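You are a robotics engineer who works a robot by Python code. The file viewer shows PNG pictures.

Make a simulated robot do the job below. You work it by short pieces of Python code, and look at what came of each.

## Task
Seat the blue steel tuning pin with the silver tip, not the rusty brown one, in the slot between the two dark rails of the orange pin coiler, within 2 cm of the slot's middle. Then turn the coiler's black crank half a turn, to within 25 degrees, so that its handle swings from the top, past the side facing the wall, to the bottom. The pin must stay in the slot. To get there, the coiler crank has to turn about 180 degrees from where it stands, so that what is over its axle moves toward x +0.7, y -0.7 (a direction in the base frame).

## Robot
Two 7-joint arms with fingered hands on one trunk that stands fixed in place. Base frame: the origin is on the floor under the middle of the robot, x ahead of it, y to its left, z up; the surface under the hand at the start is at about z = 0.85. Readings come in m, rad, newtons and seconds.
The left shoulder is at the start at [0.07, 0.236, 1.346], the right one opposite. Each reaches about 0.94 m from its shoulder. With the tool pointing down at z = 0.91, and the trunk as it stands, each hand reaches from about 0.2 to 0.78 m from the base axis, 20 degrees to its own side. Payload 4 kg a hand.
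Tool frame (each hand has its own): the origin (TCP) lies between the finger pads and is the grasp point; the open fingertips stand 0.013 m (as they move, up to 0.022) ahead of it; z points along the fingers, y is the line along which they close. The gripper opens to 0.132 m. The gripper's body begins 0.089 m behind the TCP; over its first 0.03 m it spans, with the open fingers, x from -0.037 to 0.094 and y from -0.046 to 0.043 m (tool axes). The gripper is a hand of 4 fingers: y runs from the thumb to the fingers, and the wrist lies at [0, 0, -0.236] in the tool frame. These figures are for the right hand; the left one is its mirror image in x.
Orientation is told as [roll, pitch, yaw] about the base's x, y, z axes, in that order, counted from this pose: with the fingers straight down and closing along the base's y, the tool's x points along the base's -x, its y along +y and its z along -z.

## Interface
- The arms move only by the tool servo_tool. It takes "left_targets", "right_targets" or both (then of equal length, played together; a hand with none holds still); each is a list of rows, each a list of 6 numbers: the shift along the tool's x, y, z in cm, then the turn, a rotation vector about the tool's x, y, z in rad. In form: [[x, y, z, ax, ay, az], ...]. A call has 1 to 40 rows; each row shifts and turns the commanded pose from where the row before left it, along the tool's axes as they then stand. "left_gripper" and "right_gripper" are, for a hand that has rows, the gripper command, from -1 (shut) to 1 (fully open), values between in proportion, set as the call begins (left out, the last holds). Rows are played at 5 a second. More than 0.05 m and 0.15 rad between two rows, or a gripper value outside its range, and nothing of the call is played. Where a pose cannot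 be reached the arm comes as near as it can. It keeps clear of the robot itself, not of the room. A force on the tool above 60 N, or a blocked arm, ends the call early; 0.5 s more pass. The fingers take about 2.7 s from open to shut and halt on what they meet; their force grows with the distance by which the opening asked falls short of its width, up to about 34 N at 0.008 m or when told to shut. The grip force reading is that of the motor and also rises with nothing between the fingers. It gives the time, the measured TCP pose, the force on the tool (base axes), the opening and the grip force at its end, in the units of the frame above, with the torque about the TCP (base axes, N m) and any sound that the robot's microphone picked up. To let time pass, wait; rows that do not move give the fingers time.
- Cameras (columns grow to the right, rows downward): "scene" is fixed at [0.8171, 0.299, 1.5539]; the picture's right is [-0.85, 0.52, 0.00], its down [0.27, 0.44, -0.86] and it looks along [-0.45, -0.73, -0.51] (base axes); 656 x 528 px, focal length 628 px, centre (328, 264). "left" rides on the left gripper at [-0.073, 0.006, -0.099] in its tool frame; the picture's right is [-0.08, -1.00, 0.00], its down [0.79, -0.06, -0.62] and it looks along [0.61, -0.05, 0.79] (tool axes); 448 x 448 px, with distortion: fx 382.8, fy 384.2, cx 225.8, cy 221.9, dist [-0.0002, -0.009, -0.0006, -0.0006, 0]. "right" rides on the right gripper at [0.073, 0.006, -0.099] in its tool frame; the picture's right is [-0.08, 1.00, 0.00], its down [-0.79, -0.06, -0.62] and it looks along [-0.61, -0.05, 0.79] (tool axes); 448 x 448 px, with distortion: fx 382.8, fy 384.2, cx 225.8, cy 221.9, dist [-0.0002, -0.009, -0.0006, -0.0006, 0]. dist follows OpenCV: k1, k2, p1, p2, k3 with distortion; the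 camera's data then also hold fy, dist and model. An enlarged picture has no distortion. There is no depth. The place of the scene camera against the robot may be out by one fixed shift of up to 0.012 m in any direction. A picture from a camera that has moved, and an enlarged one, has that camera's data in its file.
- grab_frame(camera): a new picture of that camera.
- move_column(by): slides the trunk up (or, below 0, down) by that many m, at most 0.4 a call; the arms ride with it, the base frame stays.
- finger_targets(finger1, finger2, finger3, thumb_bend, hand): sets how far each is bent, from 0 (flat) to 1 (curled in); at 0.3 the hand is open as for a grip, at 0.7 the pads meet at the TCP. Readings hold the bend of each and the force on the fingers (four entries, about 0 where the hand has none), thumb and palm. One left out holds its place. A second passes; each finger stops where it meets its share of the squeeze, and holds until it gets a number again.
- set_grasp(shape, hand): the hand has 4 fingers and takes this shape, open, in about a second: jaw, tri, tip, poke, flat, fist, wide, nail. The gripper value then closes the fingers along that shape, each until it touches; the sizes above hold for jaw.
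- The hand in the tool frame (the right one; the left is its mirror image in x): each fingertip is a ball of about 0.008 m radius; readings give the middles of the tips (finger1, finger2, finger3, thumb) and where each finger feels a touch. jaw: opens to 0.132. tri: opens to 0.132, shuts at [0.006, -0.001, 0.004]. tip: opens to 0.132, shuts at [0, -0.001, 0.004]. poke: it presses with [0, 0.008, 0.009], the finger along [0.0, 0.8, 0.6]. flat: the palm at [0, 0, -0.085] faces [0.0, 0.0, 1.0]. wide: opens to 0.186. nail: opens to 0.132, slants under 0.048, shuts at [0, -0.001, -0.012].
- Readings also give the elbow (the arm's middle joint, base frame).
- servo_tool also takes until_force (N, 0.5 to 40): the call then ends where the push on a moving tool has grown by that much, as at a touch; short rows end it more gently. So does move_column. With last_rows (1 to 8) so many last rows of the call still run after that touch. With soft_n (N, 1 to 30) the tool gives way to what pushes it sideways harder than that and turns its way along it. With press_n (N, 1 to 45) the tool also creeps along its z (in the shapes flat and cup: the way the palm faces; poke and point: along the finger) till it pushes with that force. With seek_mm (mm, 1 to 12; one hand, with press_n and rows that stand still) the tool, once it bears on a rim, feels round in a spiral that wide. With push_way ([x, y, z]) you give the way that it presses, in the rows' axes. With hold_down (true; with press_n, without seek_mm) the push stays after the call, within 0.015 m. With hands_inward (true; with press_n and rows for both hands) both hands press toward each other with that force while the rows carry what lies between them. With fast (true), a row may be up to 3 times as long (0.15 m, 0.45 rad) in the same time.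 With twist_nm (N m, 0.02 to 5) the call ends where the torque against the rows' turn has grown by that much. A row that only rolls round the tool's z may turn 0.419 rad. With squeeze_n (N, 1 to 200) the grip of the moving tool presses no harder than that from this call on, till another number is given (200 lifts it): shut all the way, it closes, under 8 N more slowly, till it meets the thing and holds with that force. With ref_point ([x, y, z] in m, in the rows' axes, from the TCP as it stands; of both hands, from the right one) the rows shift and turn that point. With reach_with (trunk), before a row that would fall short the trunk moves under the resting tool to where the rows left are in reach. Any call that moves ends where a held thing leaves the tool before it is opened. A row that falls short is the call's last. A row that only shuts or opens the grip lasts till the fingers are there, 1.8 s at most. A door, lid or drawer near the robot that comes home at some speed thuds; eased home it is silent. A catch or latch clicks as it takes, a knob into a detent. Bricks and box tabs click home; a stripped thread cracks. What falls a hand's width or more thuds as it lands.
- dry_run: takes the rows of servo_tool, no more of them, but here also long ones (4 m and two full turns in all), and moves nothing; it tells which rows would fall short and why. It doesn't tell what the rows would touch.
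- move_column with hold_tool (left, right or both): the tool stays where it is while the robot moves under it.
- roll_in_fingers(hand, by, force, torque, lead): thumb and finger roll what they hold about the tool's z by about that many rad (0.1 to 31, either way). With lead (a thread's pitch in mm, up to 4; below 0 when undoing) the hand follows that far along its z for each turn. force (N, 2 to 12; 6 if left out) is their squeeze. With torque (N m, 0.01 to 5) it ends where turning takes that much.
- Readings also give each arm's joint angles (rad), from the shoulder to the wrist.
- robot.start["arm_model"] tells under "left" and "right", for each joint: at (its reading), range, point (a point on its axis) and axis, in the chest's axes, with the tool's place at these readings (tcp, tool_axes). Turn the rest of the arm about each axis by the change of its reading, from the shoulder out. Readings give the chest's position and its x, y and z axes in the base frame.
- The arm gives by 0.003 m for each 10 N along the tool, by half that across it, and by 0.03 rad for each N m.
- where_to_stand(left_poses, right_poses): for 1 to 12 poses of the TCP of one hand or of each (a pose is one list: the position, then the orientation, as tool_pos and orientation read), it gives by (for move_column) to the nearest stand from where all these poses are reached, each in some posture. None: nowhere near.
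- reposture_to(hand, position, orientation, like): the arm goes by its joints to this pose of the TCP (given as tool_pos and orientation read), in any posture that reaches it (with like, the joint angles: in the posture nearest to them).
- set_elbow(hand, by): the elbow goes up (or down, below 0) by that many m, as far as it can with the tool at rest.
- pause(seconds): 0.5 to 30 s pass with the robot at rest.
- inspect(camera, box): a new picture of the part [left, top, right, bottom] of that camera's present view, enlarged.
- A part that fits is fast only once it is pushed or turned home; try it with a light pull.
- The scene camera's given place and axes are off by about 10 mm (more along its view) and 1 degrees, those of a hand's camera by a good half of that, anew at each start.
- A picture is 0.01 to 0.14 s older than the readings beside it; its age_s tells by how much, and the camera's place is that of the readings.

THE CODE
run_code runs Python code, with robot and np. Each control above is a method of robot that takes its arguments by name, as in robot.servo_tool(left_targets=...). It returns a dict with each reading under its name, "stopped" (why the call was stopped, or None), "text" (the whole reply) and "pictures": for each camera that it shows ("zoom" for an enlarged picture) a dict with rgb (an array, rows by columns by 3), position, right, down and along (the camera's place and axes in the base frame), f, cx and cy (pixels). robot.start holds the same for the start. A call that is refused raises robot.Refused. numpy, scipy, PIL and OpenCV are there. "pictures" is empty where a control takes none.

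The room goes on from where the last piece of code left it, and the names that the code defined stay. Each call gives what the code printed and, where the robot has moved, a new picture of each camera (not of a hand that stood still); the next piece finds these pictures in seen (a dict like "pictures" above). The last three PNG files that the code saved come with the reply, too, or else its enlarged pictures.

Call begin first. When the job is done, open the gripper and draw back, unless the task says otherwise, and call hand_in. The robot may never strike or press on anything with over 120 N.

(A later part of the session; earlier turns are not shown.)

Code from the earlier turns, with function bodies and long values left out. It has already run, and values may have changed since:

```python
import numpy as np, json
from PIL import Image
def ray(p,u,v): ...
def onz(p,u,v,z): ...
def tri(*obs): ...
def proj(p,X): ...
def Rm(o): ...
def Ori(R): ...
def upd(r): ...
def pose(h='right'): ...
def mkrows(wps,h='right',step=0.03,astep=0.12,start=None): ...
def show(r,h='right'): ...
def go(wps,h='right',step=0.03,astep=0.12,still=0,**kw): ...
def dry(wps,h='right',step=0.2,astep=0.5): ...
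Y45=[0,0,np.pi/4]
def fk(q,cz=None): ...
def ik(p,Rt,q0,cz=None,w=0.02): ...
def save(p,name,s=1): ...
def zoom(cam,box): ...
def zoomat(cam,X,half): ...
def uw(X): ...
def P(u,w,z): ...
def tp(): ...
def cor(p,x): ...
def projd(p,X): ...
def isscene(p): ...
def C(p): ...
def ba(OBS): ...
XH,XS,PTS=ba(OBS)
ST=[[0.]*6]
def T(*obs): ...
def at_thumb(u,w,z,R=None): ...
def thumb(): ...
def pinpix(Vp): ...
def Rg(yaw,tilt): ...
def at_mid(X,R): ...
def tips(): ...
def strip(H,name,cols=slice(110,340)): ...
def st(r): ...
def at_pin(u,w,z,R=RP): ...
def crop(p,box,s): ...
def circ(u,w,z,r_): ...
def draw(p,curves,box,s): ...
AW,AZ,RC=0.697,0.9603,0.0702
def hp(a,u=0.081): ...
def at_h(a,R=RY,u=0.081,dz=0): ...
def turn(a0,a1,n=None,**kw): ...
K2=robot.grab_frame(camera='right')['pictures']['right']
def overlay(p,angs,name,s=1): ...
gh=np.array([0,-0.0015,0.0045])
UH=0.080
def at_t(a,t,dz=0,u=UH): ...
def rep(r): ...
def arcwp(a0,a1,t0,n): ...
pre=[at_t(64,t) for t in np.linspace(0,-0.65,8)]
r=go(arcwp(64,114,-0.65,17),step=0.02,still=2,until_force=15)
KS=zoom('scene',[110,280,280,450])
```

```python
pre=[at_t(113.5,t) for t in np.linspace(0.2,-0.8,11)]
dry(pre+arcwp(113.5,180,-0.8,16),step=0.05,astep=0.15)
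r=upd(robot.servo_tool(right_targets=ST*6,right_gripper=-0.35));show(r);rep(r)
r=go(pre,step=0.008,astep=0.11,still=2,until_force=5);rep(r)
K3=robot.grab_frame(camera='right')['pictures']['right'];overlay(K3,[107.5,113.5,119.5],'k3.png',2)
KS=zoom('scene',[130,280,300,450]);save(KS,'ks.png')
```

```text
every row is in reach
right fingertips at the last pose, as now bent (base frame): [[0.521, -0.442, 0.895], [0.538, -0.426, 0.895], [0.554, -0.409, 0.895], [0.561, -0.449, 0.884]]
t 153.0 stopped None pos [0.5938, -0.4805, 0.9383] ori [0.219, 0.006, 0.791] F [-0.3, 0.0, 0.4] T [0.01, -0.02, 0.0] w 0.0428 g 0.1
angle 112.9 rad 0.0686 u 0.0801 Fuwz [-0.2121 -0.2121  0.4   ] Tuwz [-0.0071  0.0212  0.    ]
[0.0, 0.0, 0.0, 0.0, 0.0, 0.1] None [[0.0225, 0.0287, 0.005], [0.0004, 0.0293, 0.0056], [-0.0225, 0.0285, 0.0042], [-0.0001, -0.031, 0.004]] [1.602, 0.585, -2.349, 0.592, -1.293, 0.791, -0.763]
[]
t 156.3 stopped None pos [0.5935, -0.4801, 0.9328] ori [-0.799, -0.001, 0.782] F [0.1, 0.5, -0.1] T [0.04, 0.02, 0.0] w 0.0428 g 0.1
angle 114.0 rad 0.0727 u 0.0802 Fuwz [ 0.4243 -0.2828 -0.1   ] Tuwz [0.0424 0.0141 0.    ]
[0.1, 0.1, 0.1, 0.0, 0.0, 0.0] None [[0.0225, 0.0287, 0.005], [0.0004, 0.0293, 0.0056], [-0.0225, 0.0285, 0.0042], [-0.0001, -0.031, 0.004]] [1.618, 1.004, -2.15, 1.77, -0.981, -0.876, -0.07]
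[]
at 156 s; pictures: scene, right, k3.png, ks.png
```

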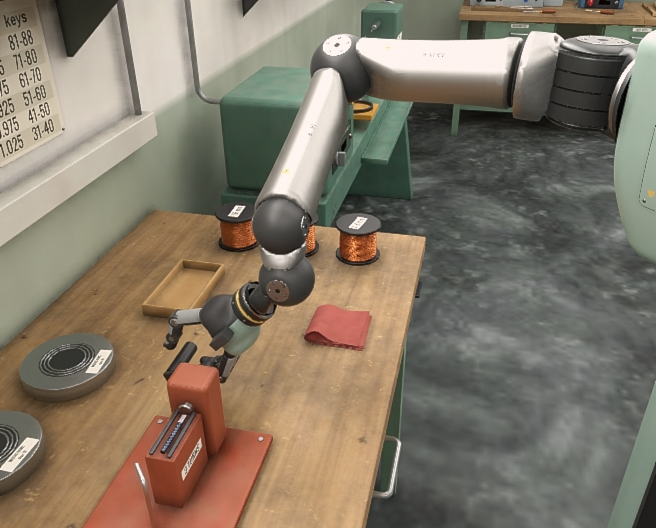

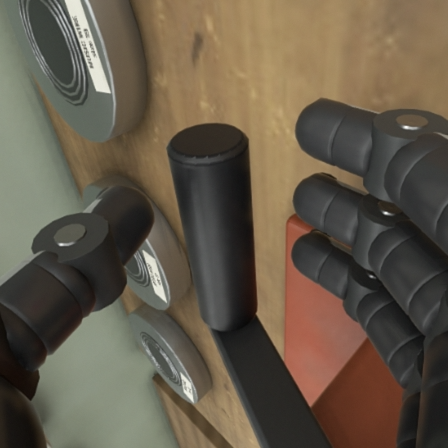

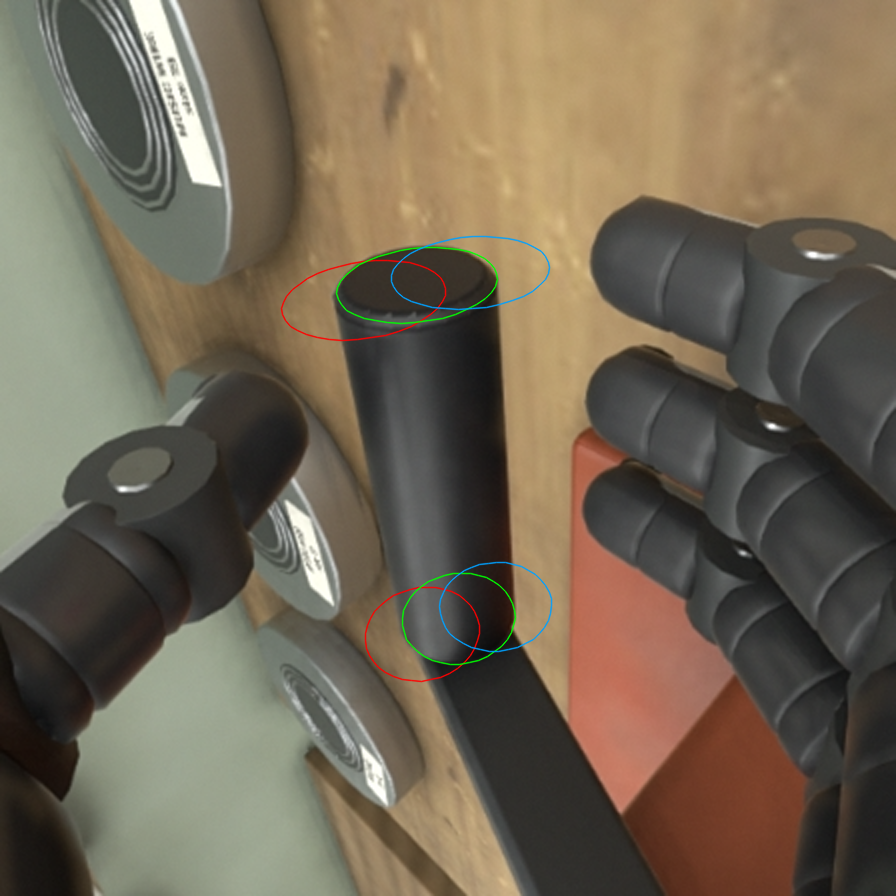

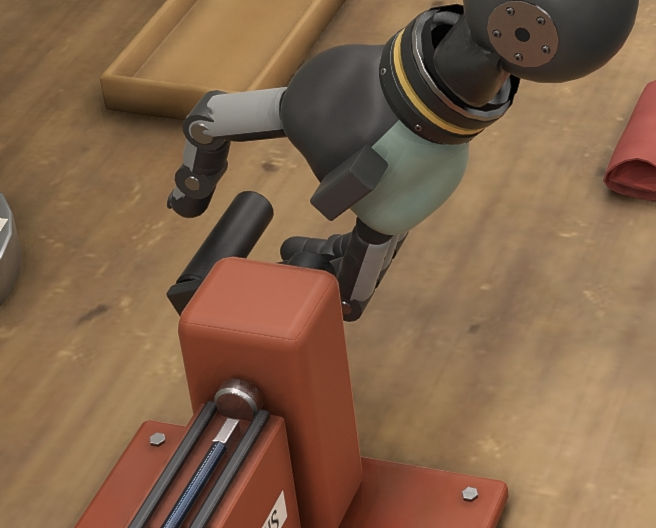

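```python
r=go([at_t(113.5,-0.8)],still=1)
r=upd(robot.servo_tool(right_targets=ST*8,right_gripper=-1,squeeze_n=12));show(r);rep(r)
r=go(arcwp(113.5,150,-0.8,12),step=0.02,still=2,until_force=15);rep(r)
if not r['stopped']:
    r=go(arcwp(150,180,-0.8+np.radians(36.5),10),step=0.02,still=2,until_force=12);rep(r)
KS=zoom('scene',[130,280,300,450]);save(KS,'ks.png')
```

```text
t 157.0 stopped None pos [0.5913, -0.4794, 0.9337] ori [-0.799, -0.003, 0.783] F [-0.2, 0.7, 0.5] T [-0.01, -0.02, -0.01] w 0.0428 g 0.0
t 160.5 stopped None pos [0.5914, -0.4797, 0.9336] ori [-0.797, 0.0, 0.782] F [2.0, -0.5, -1.1] T [-0.02, 0.0, -0.04] w 0.0175 g 12.0
angle 114.0 rad 0.0708 u 0.079 Fuwz [ 1.0607  1.7678 -1.1   ] Tuwz [-0.0141 -0.0141 -0.04  ]
[3.7, 3.8, 3.9, 0.0, 11.2, 0.1] [[0.023, 0.0104, 0.005], [-0.0002, 0.0097, 0.0039], [-0.0228, 0.0092, 0.0043], [0.0002, -0.0117, 0.0042]] [[0.0227, 0.0159, 0.0051], [0.0003, 0.0157, 0.0054], [-0.0232, 0.0161, 0.0046], [0.0001, -0.0189, 0.0027]] [1.62, 1.007, -2.147, 1.78, -0.993, -0.88, -0.061]
[]
t 163.7 stopped None pos [0.5717, -0.4594, 0.9031] ori [-0.168, -0.004, 0.784] F [2.1, -3.8, 0.0] T [0.03, -0.01, -0.03] w 0.017 g 12.1
angle 150.8 rad 0.0703 u 0.0794 Fuwz [-1.2021  4.1719  0.    ] Tuwz [ 0.0141  0.0283 -0.03  ]
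[3.7, 3.2, 3.2, 0.1, 11.6, 0.0] [[0.023, 0.0088, 0.0045], [0.0002, 0.0094, 0.005], [-0.0227, 0.0105, 0.0048], [0.0, -0.0125, 0.0038]] [[0.0229, 0.0154, 0.0047], [0.0003, 0.0157, 0.0054], [-0.0232, 0.0161, 0.0046], [-0.0001, -0.0185, 0.0043]] [1.616, 0.986, -2.021, 1.452, -1.107, -0.089, -0.311]
[]
t 166.3 stopped None pos [0.5495, -0.437, 0.8955] ori [0.36, 0.006, 0.789] F [-2.5, -2.7, -0.5] T [-0.03, -0.01, 0.0] w 0.0176 g 12.6
angle 179.7 rad 0.0695 u 0.0795 Fuwz [-3.677   0.1414 -0.5   ] Tuwz [-0.0283 -0.0141  0.    ]
[3.9, 3.4, 3.7, 0.0, 12.4, 0.0] [[0.023, 0.0093, 0.0049], [0.0004, 0.0092, 0.0044], [-0.023, 0.009, 0.0045], [-0.0005, -0.0107, 0.0043]] [[0.0229, 0.0154, 0.0047], [0.0003, 0.0157, 0.0054], [-0.0226, 0.0152, 0.0052], [0.0006, -0.0187, 0.003]] [1.541, 0.653, -2.218, 0.756, -1.318, 0.737, -0.703]
[]
at 166 s; pictures: scene, right, ks.png
```

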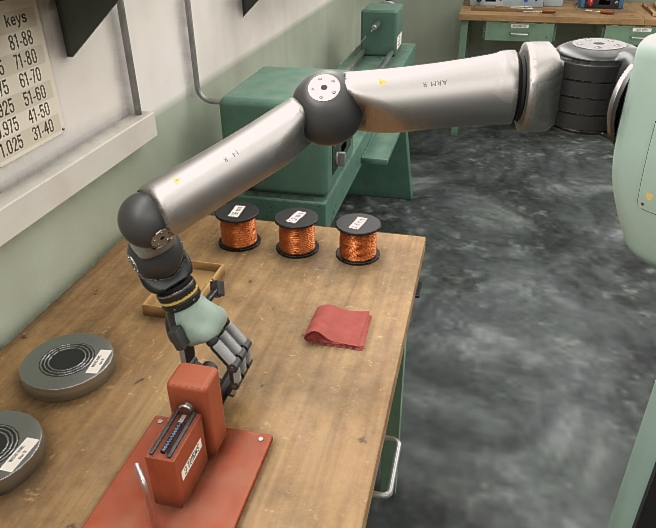

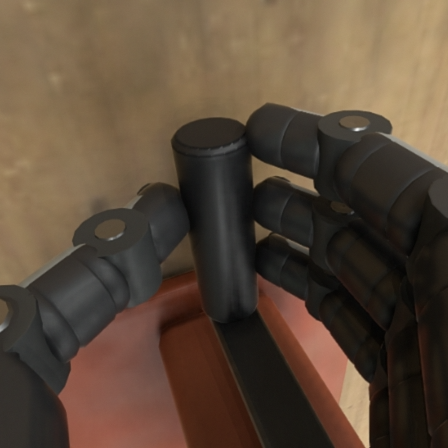

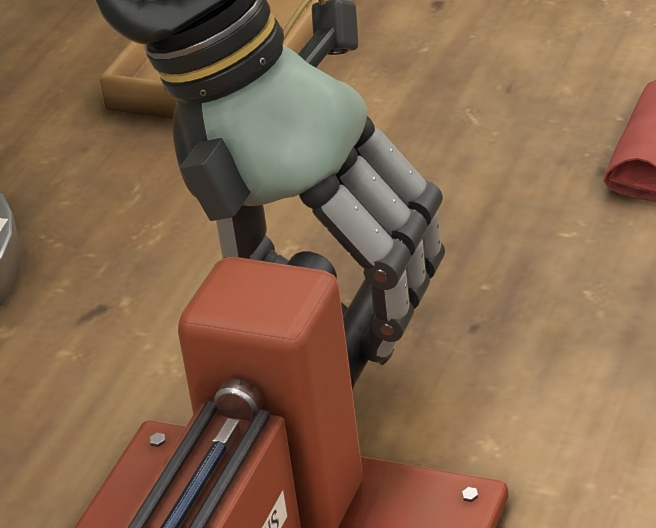

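```python
r=upd(robot.servo_tool(right_targets=ST*6,right_gripper=-0.35));show(r);rep(r)
wp=[at_t(180,0.2,u=0.074),at_t(180,0.0,dz=0.03,u=0.065),at_t(180,0,dz=0.07,u=0.04),at_t(180,0,dz=0.11,u=0.0)]
dry(wp,step=0.05,astep=0.15)
r=go(wp,step=0.01,astep=0.06,still=2,until_force=5);rep(r)
r=upd(robot.servo_tool(right_targets=ST*8,right_gripper=1));show(r)
K4=robot.grab_frame(camera='right')['pictures']['right'];overlay(K4,[170,180,190],'k4.png',2)
KS=zoom('scene',[130,330,280,480]);save(KS,'ks.png')
```

```text
t 168.7 stopped None pos [0.5506, -0.4357, 0.8976] ori [0.358, 0.006, 0.789] F [-0.3, 0.2, -0.4] T [0.02, 0.01, -0.04] w 0.0423 g 0.0
angle 179.8 rad 0.0674 u 0.0812 Fuwz [-0.0707 -0.3536 -0.4   ] Tuwz [ 0.0212  0.0071 -0.04  ]
[0.0, 0.0, 0.0, 0.0, 0.1, 0.0] None [[0.023, 0.0294, 0.0052], [-0.0002, 0.0293, 0.0054], [-0.0229, 0.0292, 0.0045], [-0.0002, -0.0312, 0.0042]] [1.541, 0.651, -2.22, 0.756, -1.316, 0.737, -0.703]
[]
every row is in reach
right fingertips at the last pose, as now bent (base frame): [[0.454, -0.488, 0.998], [0.471, -0.472, 0.999], [0.487, -0.456, 0.999], [0.513, -0.514, 0.999]]
t 175.3 stopped None pos [0.4903, -0.4918, 1.0035] ori [0.004, -0.006, 0.786] F [-0.5, -0.6, -0.5] T [0.01, -0.03, 0.03] w 0.0423 g 0.1
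angle -1.6 rad 0.0387 u -0.001 Fuwz [-0.7778  0.0707 -0.5   ] Tuwz [-0.0141  0.0283  0.03  ]
[0.0, 0.0, 0.1, 0.0, 0.0, 0.0] None [[0.023, 0.0294, 0.0052], [-0.0002, 0.0293, 0.0054], [-0.0229, 0.0292, 0.0045], [-0.0002, -0.0312, 0.0042]] [1.923, 1.215, -2.07, 1.611, -1.393, 0.117, -0.408]
[]
t 178.5 stopped None pos [0.4902, -0.4918, 1.0034] ori [0.003, -0.006, 0.783] F [0.4, -0.7, -0.2] T [0.03, 0.02, 0.0] w 0.1321 g 0.1
at 179 s; pictures: scene, right, k4.png, ks.png
```

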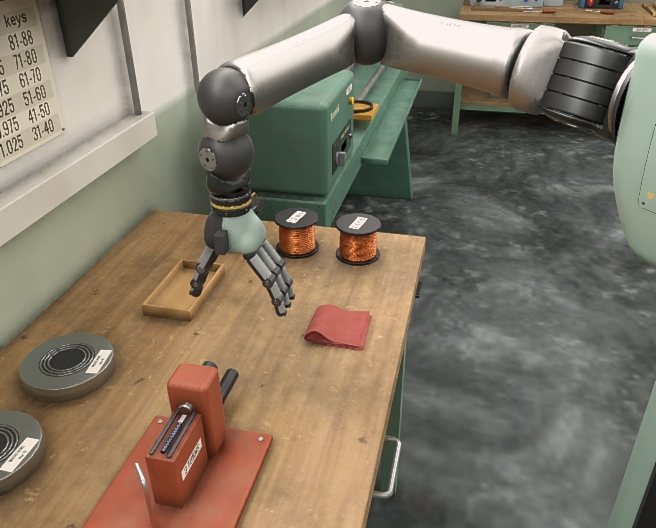

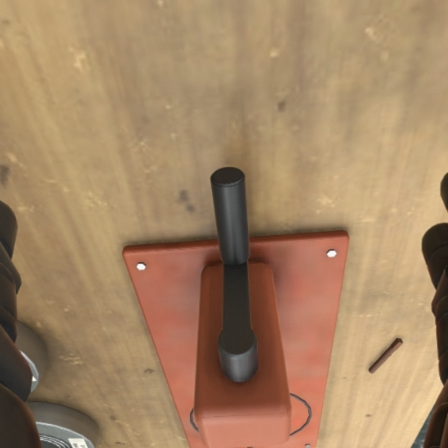

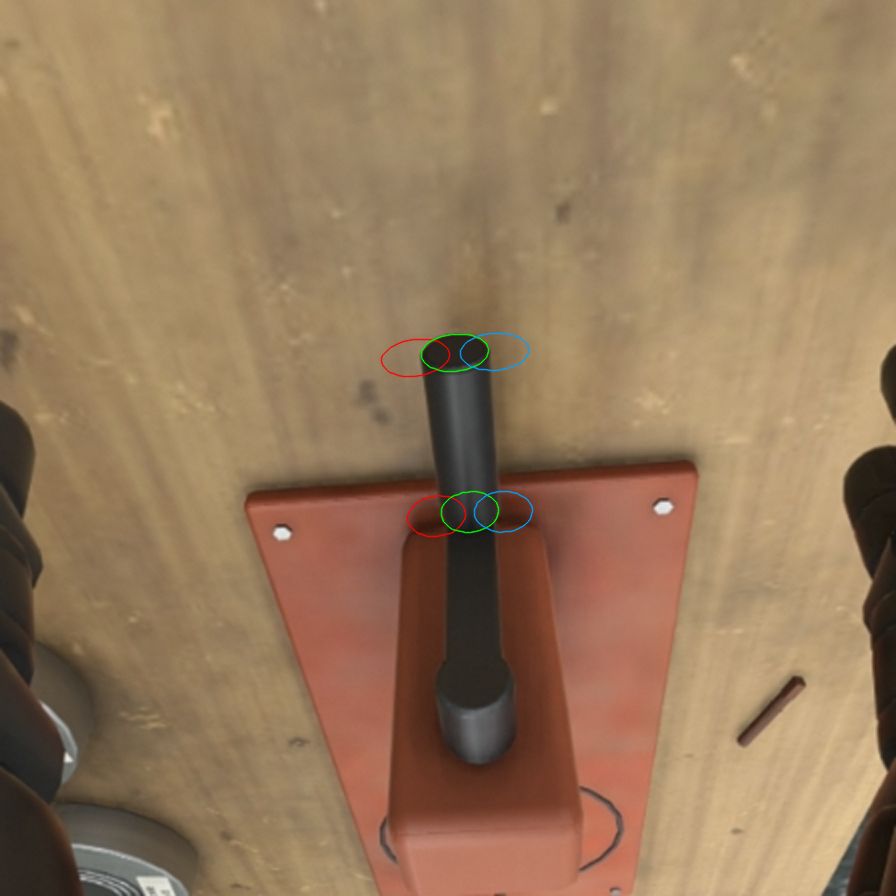

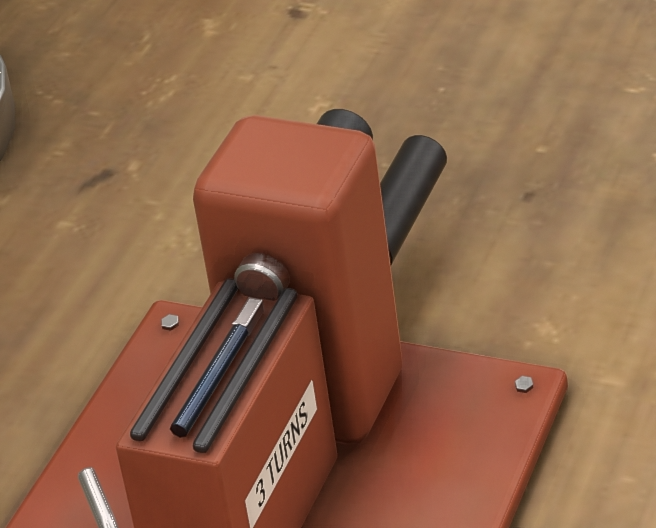

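```python
wp=[(P(0.02,0.62,1.10),Y45),(P(0.05,0.56,1.18),Y45)]
dry(wp,step=0.05)
r=go(wp,step=0.025,still=1)
r=upd(robot.pause(seconds=3));show(r)
F=robot.grab_frame(camera='scene')['pictures']['scene']
Image.fromarray(np.hstack([robot.start['pictures']['scene']['rgb'][190:,:440],F['rgb'][190:,:440]])).save('cmp.png')
KF=zoomat('scene',P(0.25,0.6965,0.96),42);save(KF,'kf.png')
print('pin now',uw(onz(C(KF),355,238,0.9547)),uw(onz(C(KF),219,464,0.9532)))
K5=robot.grab_frame(camera='right')['pictures']['right']
print('rusty predicted',projd(C(K5),PTS['rustA']),projd(C(K5),PTS['rustB']))
```

```text
every row is in reach
right fingertips at the last pose, as now bent (base frame): [[0.363, -0.325, 1.175], [0.379, -0.309, 1.175], [0.395, -0.293, 1.175], [0.486, -0.415, 1.176]]
t 181.2 stopped None pos [0.4322, -0.3612, 1.1799] ori [-0.002, 0.004, 0.785] F [-0.4, -0.1, 0.5] T [0.0, -0.03, -0.01] w 0.1321 g 0.1
t 184.2 stopped None pos [0.432, -0.3611, 1.1799] ori [-0.002, 0.004, 0.785] F [-0.8, -0.2, -0.3] T [-0.01, 0.0, 0.01] w 0.1321 g 0.1
pin now [0.2199 0.6958 0.9547] [0.2827 0.6965 0.9532]
rusty predicted [263.3424 214.3325] [249.5239 247.8857]
at 184 s; pictures: scene, right, cmp.png, kf.png
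```

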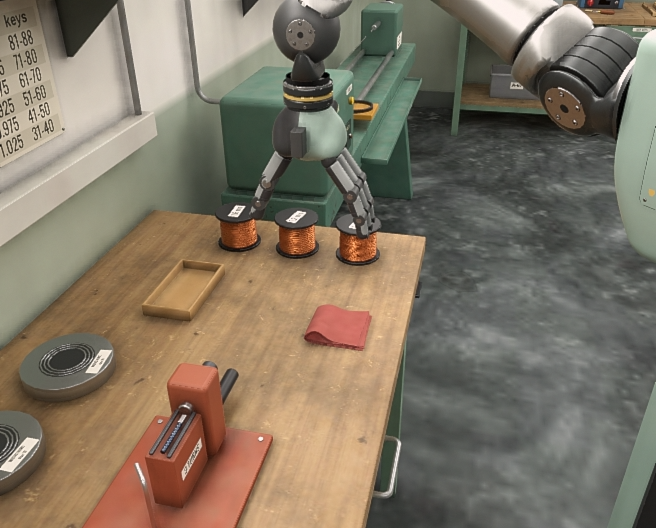

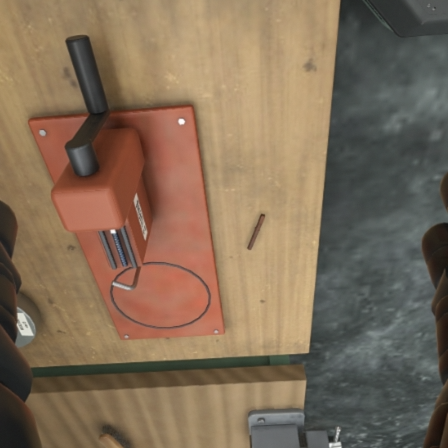

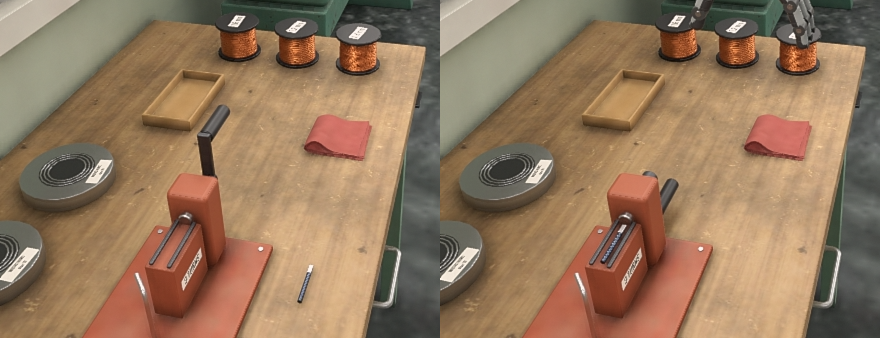

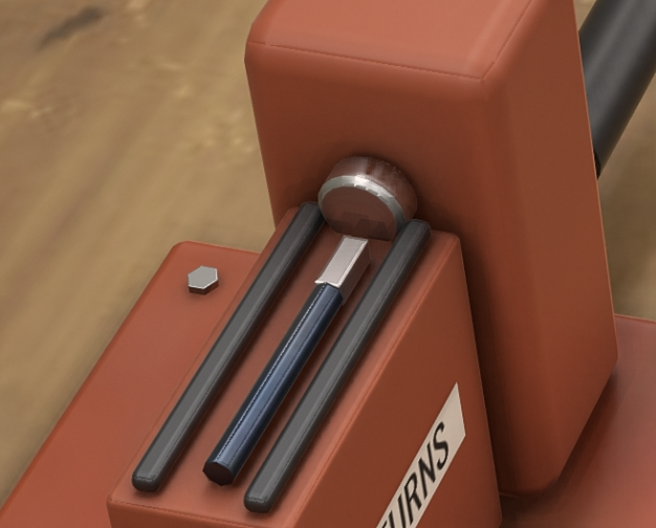

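Request:
hand_in()

```text
Handed in.
```

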